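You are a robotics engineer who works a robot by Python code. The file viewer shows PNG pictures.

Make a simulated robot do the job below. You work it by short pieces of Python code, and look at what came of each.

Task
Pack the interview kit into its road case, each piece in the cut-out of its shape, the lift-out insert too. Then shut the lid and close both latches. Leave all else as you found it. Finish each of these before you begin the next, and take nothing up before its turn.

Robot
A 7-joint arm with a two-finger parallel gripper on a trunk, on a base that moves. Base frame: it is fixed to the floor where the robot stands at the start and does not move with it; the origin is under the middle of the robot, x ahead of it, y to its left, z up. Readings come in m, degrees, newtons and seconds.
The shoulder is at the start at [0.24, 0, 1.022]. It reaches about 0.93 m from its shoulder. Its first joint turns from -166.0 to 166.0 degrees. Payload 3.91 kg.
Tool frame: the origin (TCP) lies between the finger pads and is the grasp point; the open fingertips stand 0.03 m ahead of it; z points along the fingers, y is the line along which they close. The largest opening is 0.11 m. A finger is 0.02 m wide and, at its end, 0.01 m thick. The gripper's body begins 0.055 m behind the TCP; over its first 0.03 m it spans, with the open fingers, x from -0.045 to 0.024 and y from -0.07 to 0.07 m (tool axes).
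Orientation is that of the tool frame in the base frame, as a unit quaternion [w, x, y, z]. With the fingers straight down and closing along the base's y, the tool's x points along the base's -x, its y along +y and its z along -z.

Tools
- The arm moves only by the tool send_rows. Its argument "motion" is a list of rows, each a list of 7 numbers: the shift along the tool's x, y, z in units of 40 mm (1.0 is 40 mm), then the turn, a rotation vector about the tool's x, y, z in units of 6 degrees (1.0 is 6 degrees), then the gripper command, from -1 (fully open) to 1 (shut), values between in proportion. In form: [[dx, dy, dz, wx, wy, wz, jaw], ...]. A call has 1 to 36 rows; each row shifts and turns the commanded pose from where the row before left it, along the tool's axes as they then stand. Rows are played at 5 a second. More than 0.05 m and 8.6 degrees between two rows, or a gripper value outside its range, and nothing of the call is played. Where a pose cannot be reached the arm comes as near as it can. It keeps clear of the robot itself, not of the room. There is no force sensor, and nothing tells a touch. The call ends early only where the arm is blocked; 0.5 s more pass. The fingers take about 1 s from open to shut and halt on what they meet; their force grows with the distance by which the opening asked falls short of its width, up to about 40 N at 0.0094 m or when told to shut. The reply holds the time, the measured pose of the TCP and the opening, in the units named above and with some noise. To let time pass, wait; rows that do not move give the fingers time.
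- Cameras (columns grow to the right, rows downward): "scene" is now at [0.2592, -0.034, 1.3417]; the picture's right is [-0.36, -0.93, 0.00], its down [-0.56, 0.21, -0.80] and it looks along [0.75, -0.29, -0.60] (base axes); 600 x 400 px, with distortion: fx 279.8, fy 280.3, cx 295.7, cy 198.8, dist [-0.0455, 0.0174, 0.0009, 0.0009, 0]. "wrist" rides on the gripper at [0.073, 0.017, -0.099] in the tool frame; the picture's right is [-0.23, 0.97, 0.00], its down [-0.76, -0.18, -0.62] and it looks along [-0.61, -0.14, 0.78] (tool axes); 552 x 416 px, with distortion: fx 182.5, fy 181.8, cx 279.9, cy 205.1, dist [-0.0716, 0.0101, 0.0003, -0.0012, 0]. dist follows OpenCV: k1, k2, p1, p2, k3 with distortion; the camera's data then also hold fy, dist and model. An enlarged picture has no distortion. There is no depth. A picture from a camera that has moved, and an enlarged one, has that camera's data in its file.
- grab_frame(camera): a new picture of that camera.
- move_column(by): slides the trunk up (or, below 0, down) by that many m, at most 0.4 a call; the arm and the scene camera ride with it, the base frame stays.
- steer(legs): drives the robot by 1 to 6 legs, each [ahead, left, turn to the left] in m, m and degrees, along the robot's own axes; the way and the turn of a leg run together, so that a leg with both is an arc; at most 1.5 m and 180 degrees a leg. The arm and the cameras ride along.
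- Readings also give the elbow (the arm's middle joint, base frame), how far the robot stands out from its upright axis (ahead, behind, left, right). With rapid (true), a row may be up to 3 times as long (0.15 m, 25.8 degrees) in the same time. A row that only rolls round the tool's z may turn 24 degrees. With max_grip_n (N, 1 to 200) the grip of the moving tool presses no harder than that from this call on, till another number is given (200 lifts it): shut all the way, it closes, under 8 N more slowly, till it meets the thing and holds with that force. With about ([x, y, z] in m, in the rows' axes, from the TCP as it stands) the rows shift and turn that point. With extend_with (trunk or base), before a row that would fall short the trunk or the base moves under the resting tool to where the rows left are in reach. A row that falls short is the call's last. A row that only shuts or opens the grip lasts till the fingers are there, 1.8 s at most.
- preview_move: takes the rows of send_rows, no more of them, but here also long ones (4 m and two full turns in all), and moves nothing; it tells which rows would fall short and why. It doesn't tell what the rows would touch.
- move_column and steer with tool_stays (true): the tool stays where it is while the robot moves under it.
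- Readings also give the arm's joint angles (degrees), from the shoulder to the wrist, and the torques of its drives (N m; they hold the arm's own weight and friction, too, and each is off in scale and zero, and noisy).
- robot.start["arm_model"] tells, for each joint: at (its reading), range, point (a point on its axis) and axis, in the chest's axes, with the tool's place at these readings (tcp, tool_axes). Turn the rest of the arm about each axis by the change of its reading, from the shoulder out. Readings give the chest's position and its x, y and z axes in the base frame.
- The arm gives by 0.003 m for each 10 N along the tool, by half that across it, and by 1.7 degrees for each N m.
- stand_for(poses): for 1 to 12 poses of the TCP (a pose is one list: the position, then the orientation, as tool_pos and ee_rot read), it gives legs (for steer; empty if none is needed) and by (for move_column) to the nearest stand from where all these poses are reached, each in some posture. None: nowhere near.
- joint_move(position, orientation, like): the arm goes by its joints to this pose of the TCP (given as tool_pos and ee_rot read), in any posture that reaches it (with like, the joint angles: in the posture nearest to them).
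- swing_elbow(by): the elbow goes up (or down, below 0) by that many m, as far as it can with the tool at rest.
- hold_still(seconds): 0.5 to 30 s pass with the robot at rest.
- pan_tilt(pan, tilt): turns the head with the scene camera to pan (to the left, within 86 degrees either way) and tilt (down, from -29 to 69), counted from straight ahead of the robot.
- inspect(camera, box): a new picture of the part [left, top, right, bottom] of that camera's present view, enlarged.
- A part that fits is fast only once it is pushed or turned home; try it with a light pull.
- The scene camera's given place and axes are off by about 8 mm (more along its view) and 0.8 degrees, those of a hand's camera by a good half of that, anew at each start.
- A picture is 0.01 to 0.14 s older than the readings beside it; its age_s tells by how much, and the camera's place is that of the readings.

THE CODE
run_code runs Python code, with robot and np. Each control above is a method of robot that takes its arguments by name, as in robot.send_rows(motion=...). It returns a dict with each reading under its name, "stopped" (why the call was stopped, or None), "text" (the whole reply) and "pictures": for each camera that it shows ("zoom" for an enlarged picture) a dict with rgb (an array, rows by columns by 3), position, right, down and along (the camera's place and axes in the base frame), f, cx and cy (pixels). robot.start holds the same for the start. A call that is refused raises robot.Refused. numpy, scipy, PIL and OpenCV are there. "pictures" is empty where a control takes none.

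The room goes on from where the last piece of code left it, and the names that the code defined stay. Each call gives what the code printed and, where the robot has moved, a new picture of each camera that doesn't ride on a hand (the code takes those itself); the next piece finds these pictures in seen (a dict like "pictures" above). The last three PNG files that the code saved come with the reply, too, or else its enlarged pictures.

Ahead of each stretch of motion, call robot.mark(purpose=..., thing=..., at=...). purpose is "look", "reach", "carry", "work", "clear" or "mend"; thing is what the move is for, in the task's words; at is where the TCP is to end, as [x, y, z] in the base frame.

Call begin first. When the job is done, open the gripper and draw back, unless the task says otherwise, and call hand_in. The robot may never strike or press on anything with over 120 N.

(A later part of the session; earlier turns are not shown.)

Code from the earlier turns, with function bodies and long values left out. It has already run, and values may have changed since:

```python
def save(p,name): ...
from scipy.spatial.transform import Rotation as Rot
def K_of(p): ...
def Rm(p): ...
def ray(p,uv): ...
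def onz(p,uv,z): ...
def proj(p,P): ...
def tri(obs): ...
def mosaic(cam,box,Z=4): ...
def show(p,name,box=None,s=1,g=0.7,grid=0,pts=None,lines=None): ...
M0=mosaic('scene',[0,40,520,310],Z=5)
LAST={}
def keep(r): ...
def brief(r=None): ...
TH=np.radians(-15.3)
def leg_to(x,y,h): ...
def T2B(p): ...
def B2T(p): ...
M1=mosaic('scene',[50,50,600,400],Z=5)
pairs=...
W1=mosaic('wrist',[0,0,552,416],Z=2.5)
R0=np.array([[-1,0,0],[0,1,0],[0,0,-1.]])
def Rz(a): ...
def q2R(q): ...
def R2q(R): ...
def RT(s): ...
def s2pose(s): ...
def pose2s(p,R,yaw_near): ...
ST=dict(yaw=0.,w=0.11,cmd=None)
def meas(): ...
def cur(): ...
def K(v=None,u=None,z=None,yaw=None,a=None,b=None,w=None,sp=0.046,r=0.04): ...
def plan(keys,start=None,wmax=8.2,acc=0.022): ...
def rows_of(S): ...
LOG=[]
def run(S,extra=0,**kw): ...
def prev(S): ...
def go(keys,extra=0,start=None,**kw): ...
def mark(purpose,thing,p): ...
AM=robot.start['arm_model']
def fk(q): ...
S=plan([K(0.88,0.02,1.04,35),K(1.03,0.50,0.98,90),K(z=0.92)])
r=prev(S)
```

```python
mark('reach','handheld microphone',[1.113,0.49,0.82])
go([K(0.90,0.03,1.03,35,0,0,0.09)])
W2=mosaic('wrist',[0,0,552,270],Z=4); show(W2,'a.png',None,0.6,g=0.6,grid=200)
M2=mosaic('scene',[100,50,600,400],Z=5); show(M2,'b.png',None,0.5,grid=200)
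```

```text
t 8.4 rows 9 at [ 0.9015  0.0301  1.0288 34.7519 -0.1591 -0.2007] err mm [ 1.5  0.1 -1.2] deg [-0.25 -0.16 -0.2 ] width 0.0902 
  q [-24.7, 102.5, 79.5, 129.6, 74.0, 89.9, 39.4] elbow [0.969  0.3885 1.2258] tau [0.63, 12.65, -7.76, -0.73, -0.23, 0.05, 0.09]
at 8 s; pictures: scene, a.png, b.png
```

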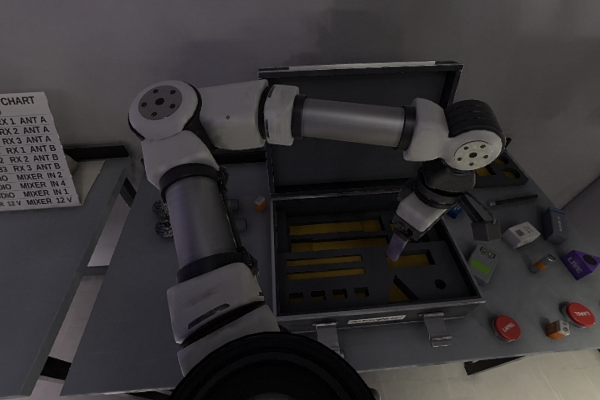

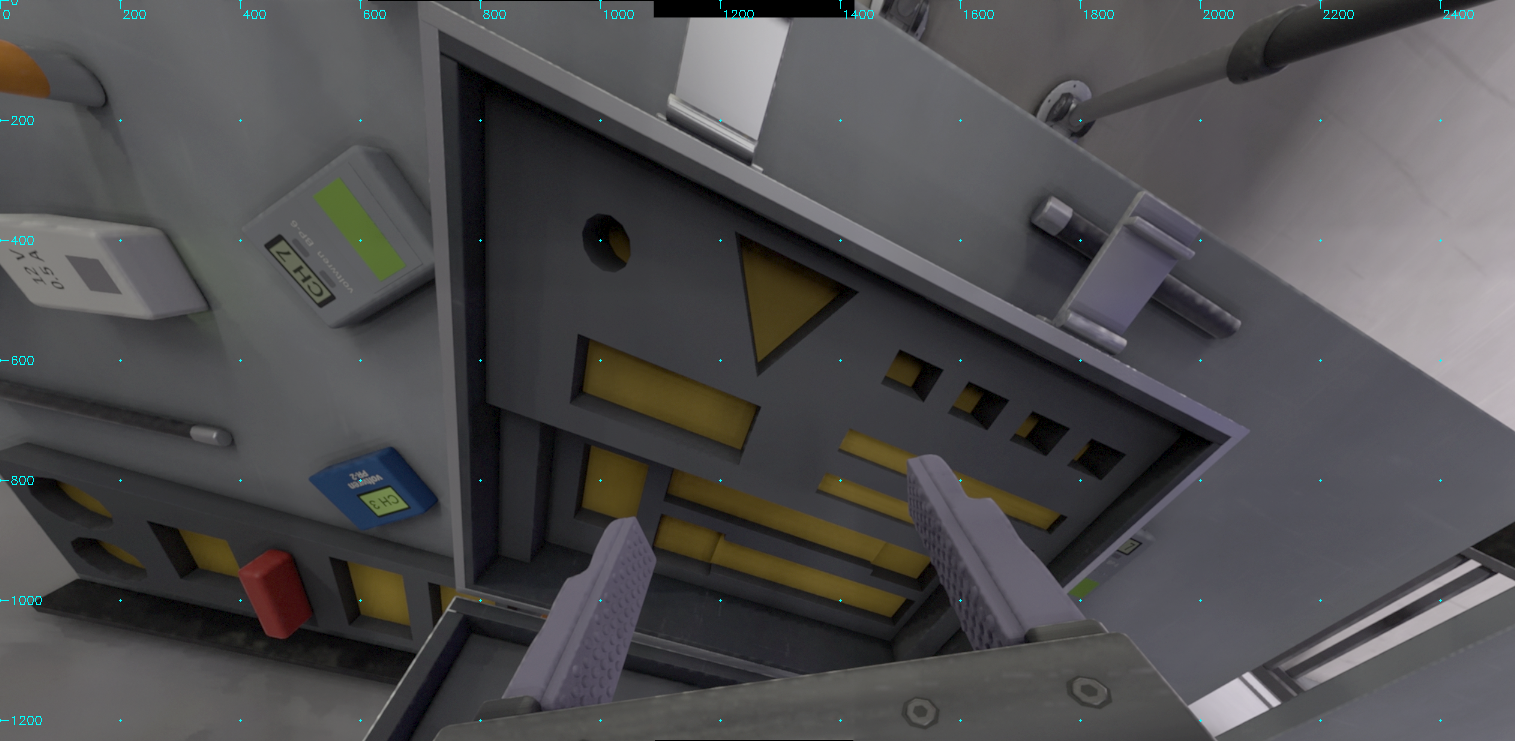

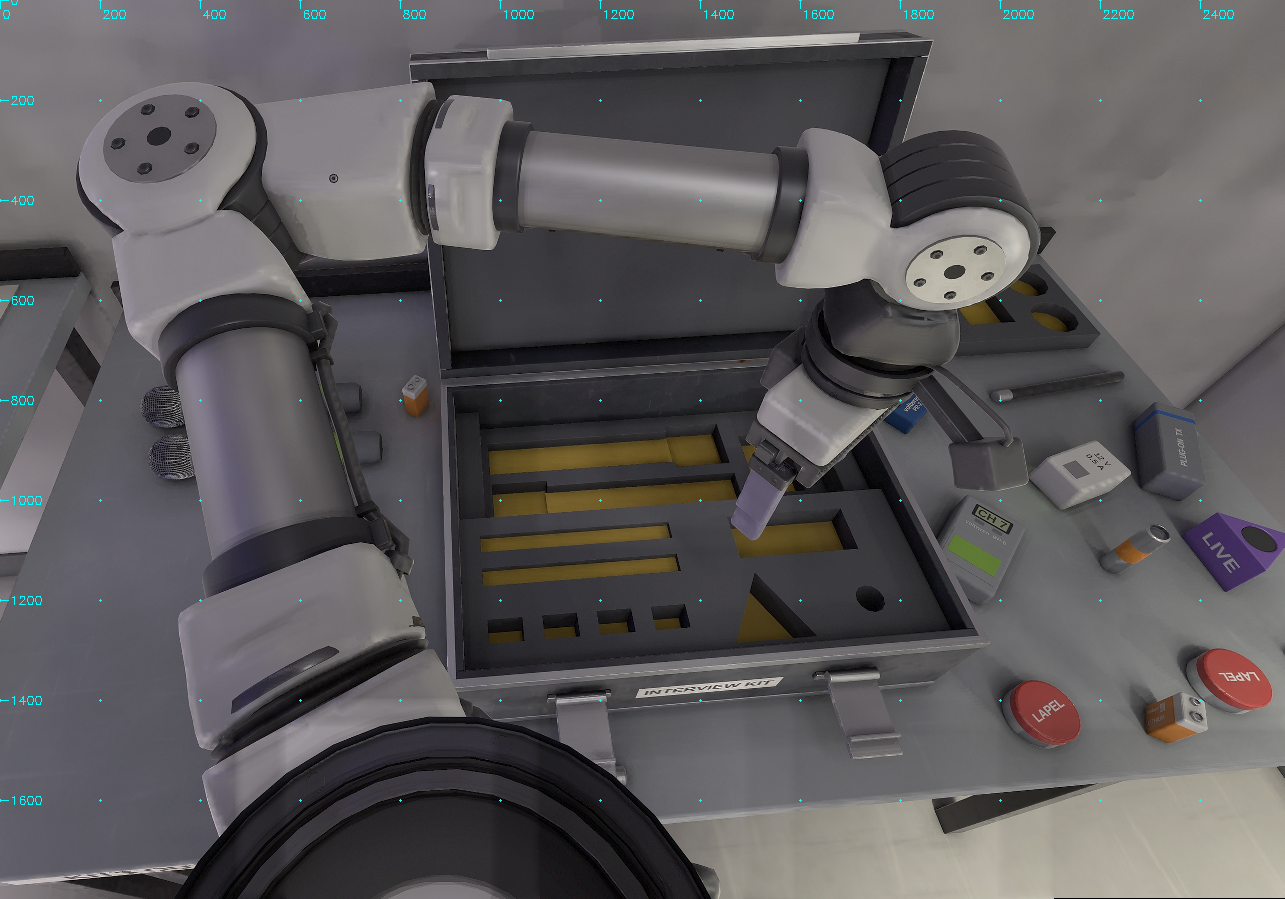

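```python
show(M2,'a.png',[860,740,1560,1400],2,g=0.55,grid=50)
show(M2,'b.png',[1380,740,2080,1540],1.7,g=0.55,grid=50)
print(M2['position'],M2['right'],M2['along'],M1['position'],M1['right'],M1['along'])
```

```text
[0.6952 0.083  1.4396] [-0.3441 -0.9389 -0.0001] [ 0.6023 -0.2207 -0.7672] [0.6952 0.0832 1.4396] [-0.3441 -0.9389  0.    ] [ 0.6024 -0.2208 -0.7671]
at 8 s; pictures: a.png, b.png
```

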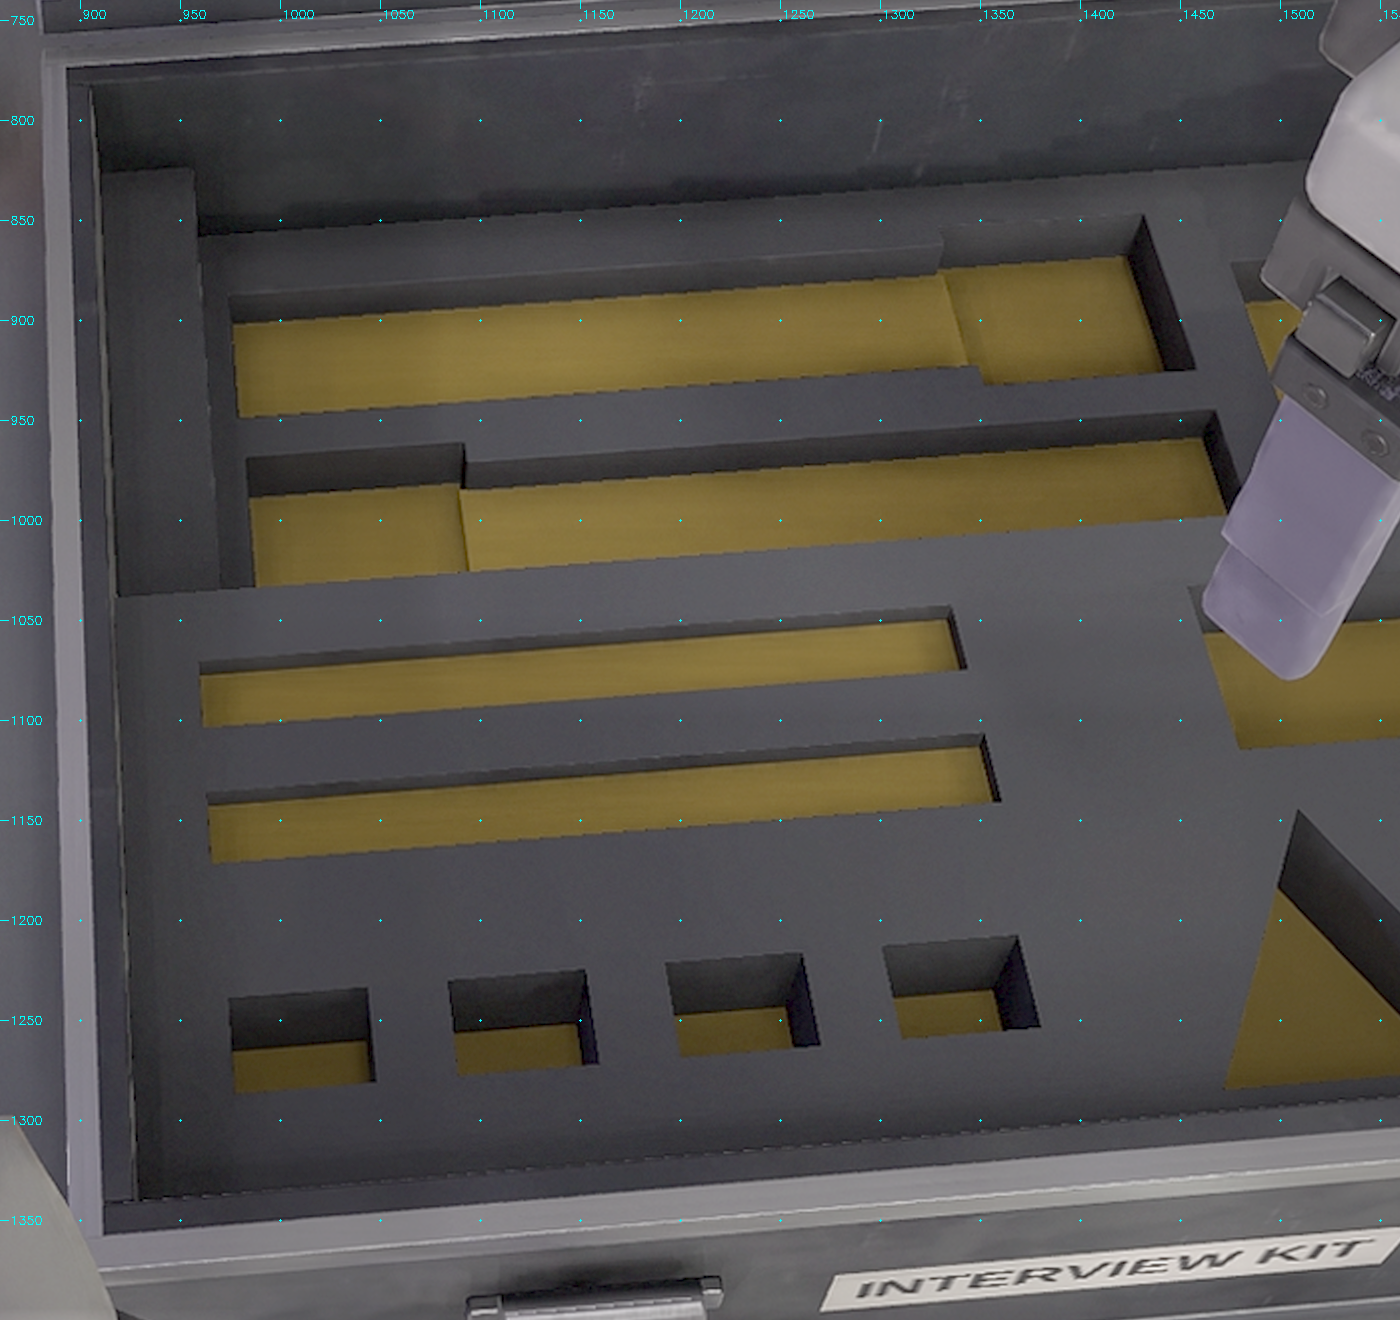

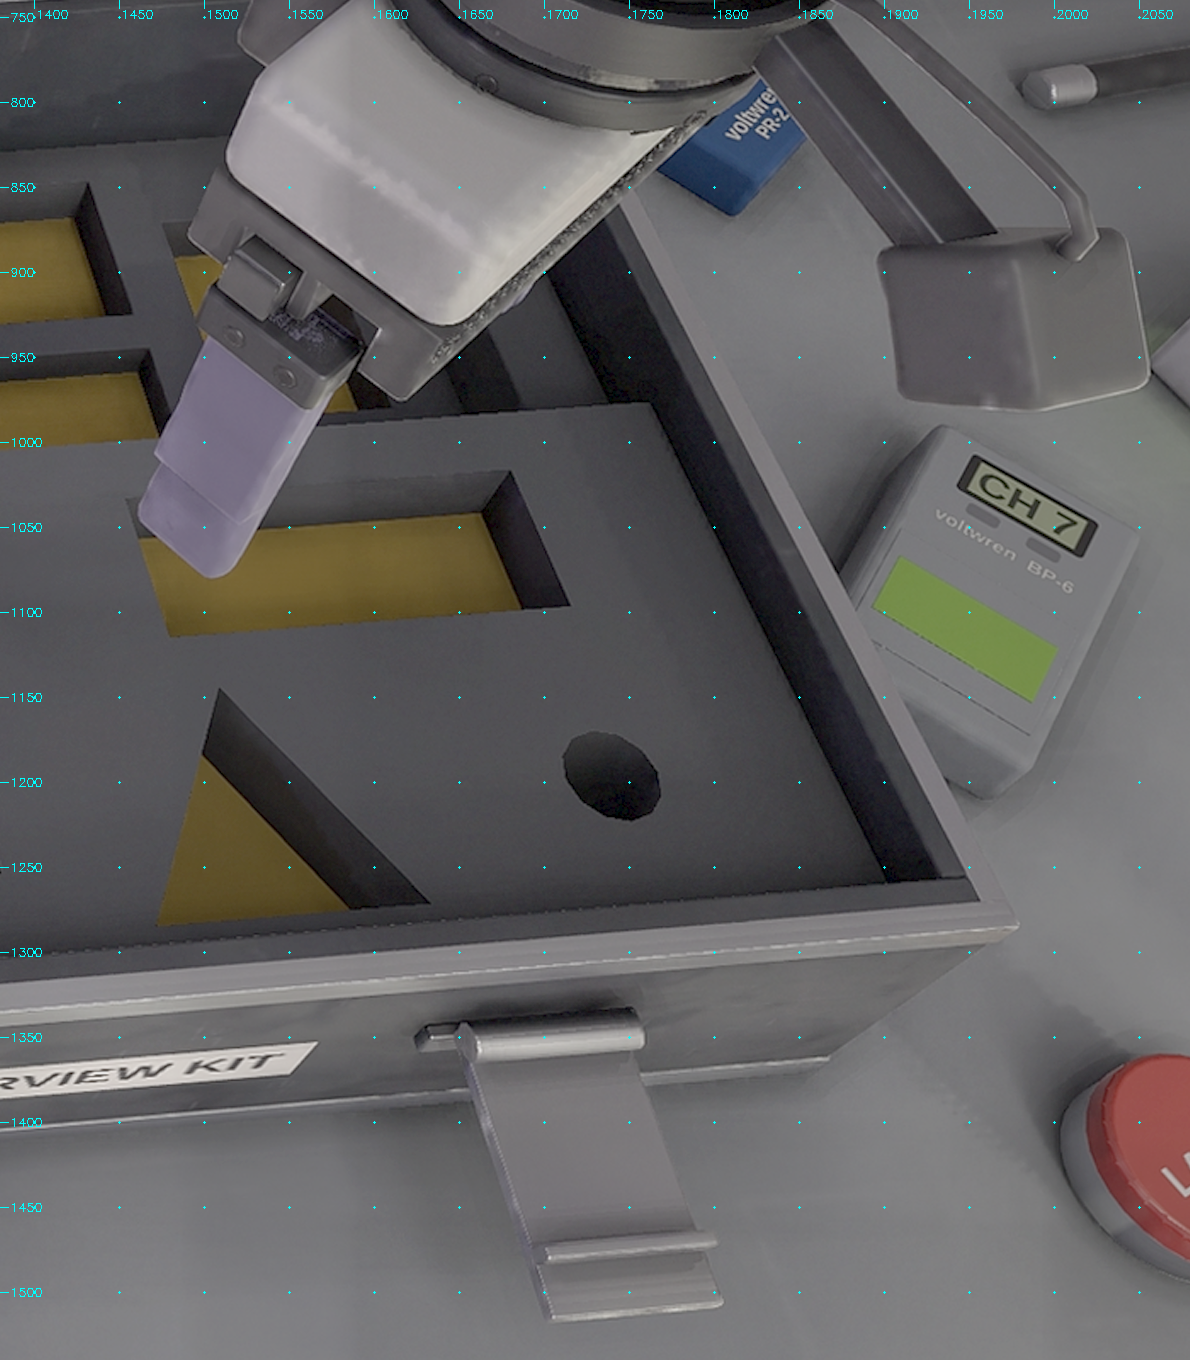

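```python
show(W2,'a.png',[680,0,1480,700],2,g=0.5,grid=50)
show(W2,'b.png',[1350,500,2150,1150],2,g=0.5,grid=50)
show(W2,'c.png',[700,520,1500,1150],2,g=0.5,grid=50)
```

```text
at 8 s; pictures: a.png, b.png, c.png
```

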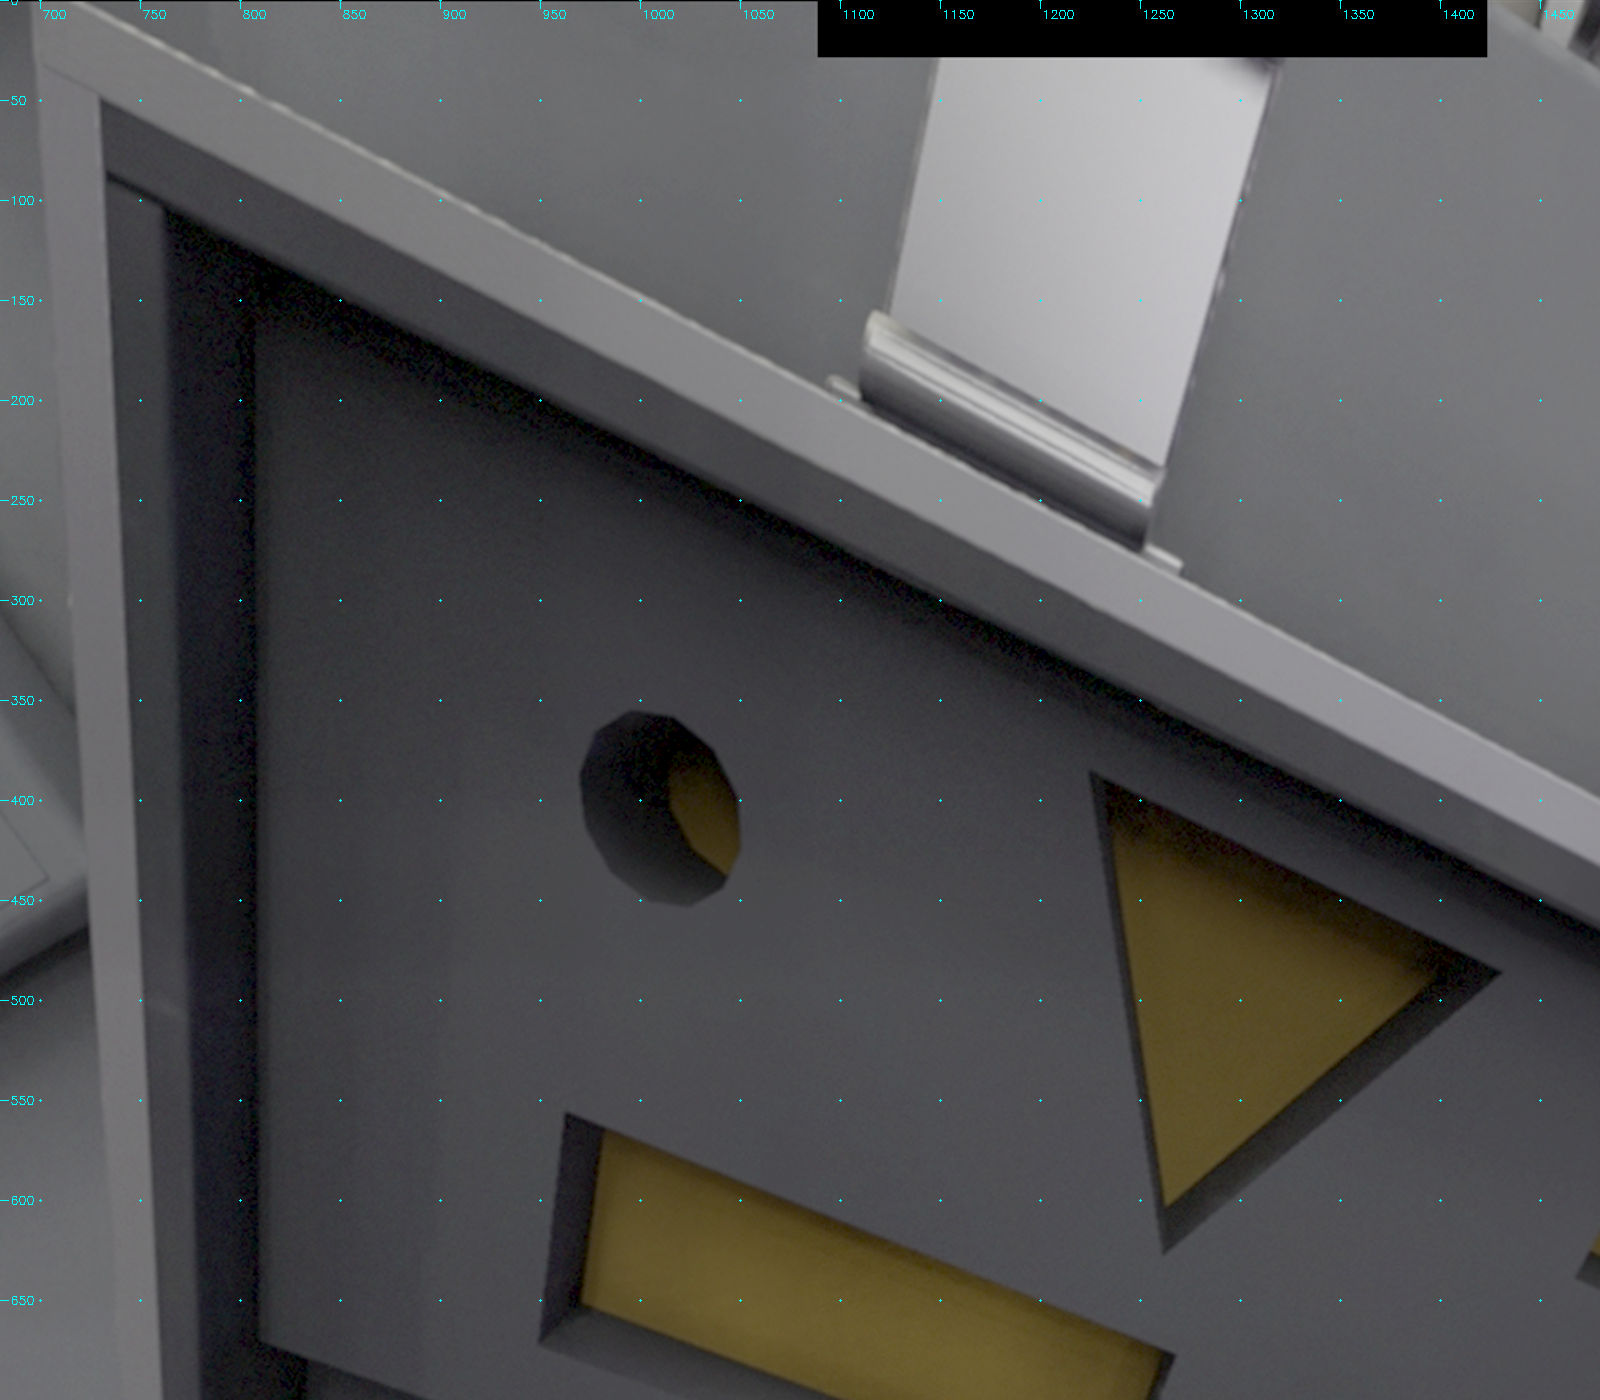

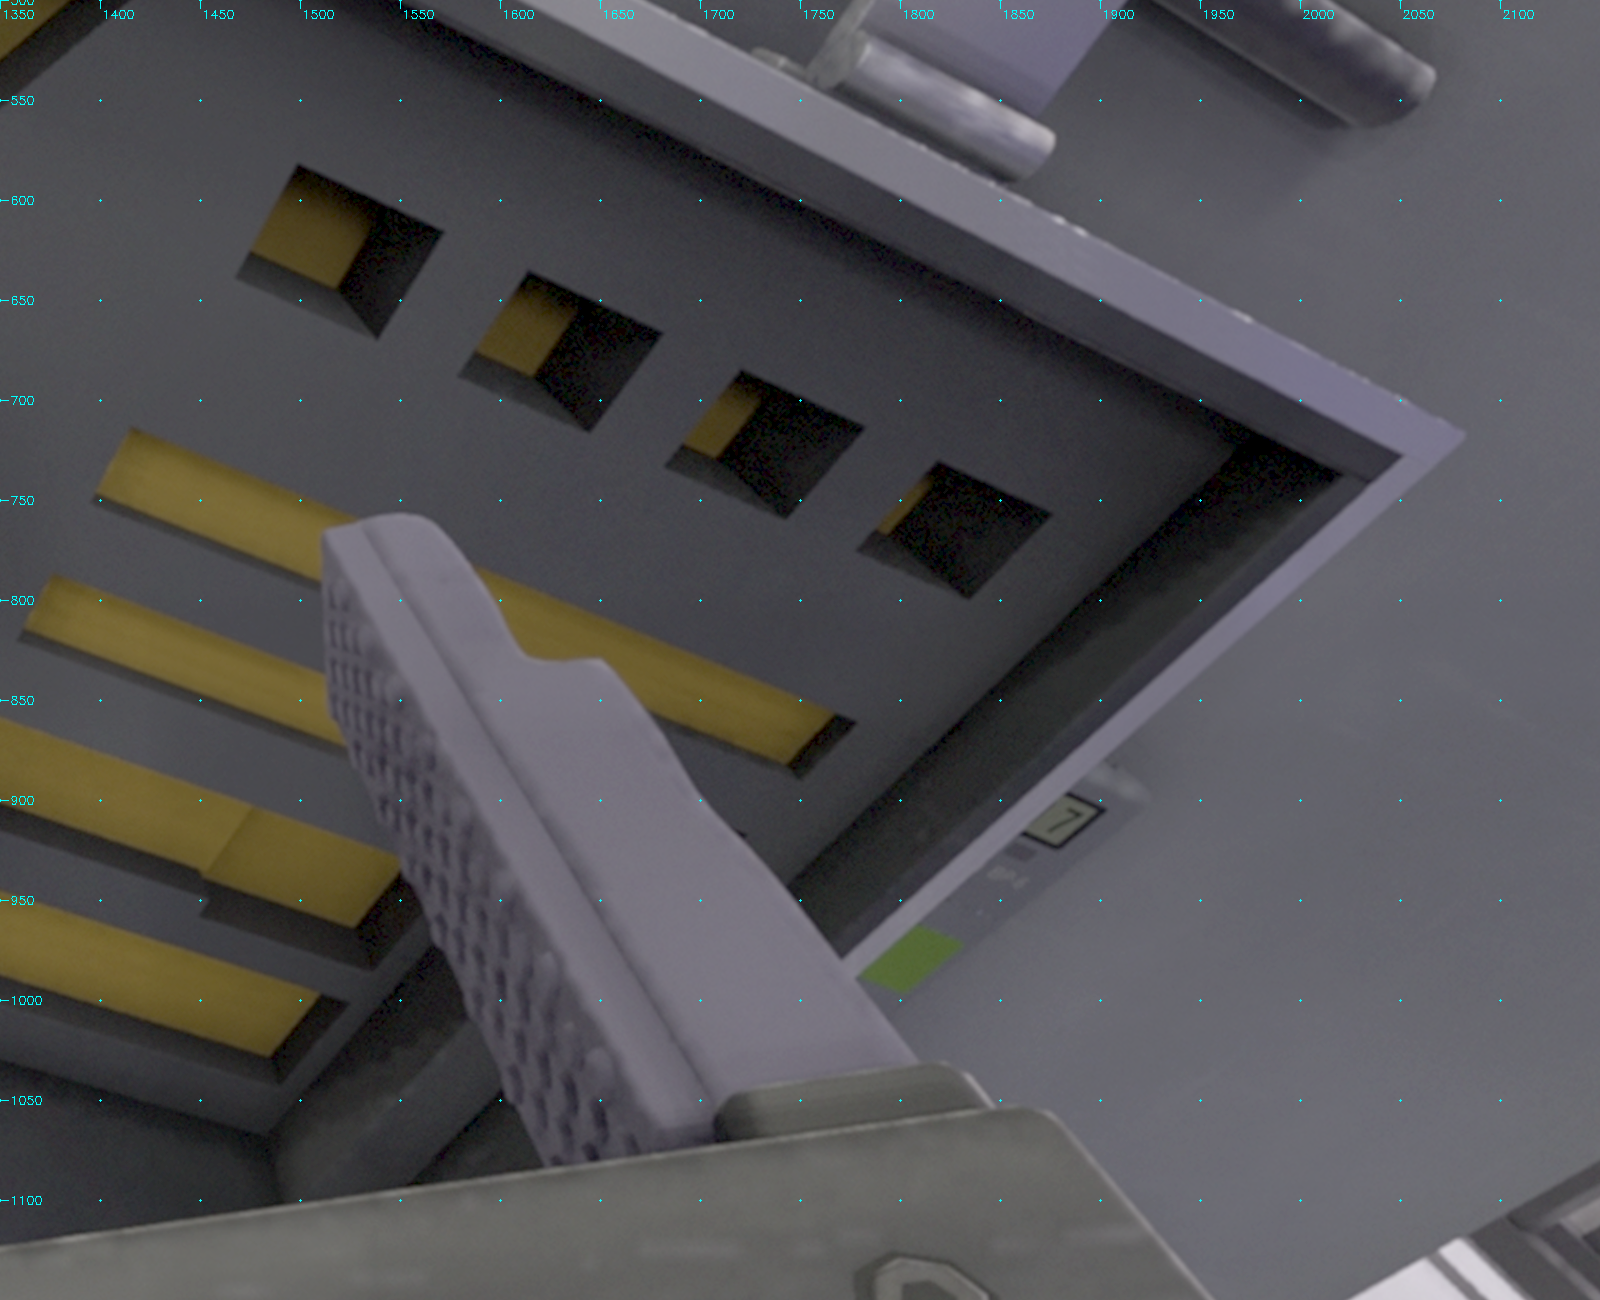

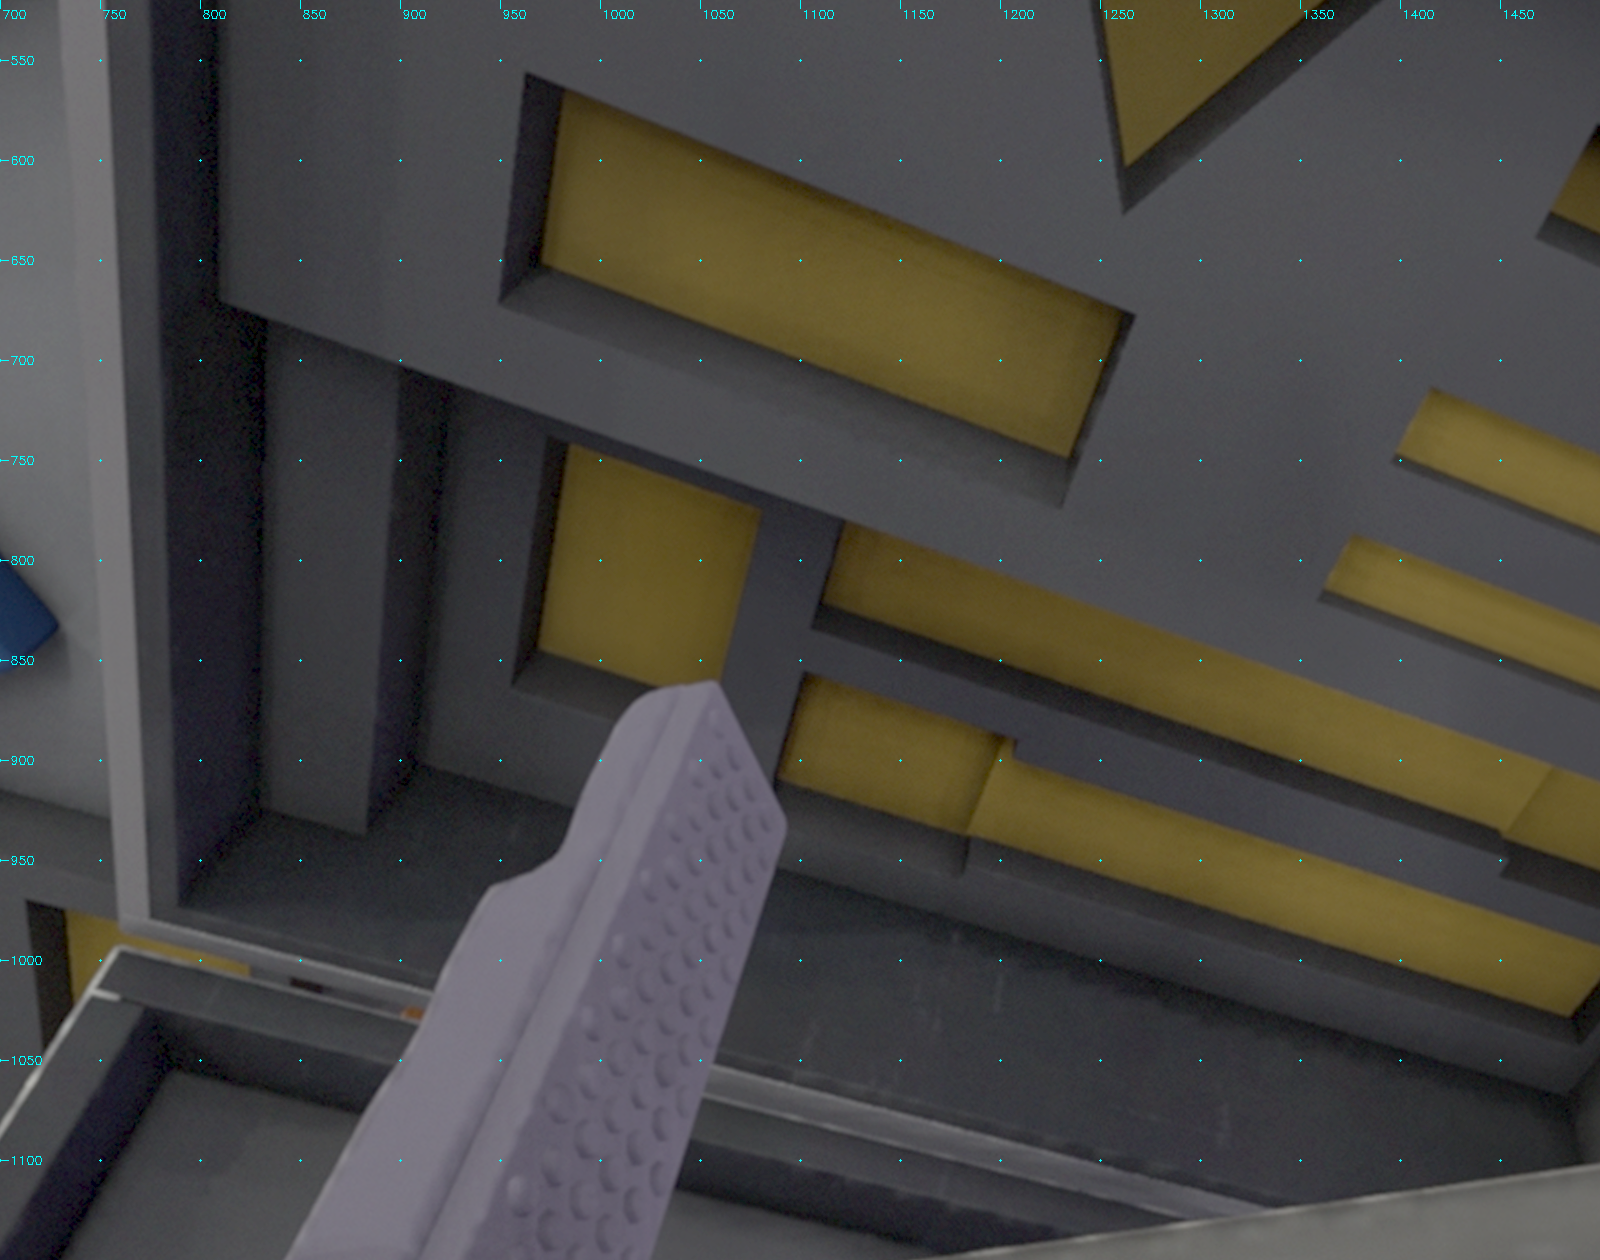

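```python
show(M0,'a.png',[880,600,1580,1100],2.2,g=0.55,grid=50)
show(W1,'b.png',[960,230,1574,700],2.5,g=0.5,grid=50)
show(W1,'c.png',[380,300,1020,780],2.4,g=0.55,grid=50)
```

```text
at 8 s; pictures: a.png, b.png, c.png
```

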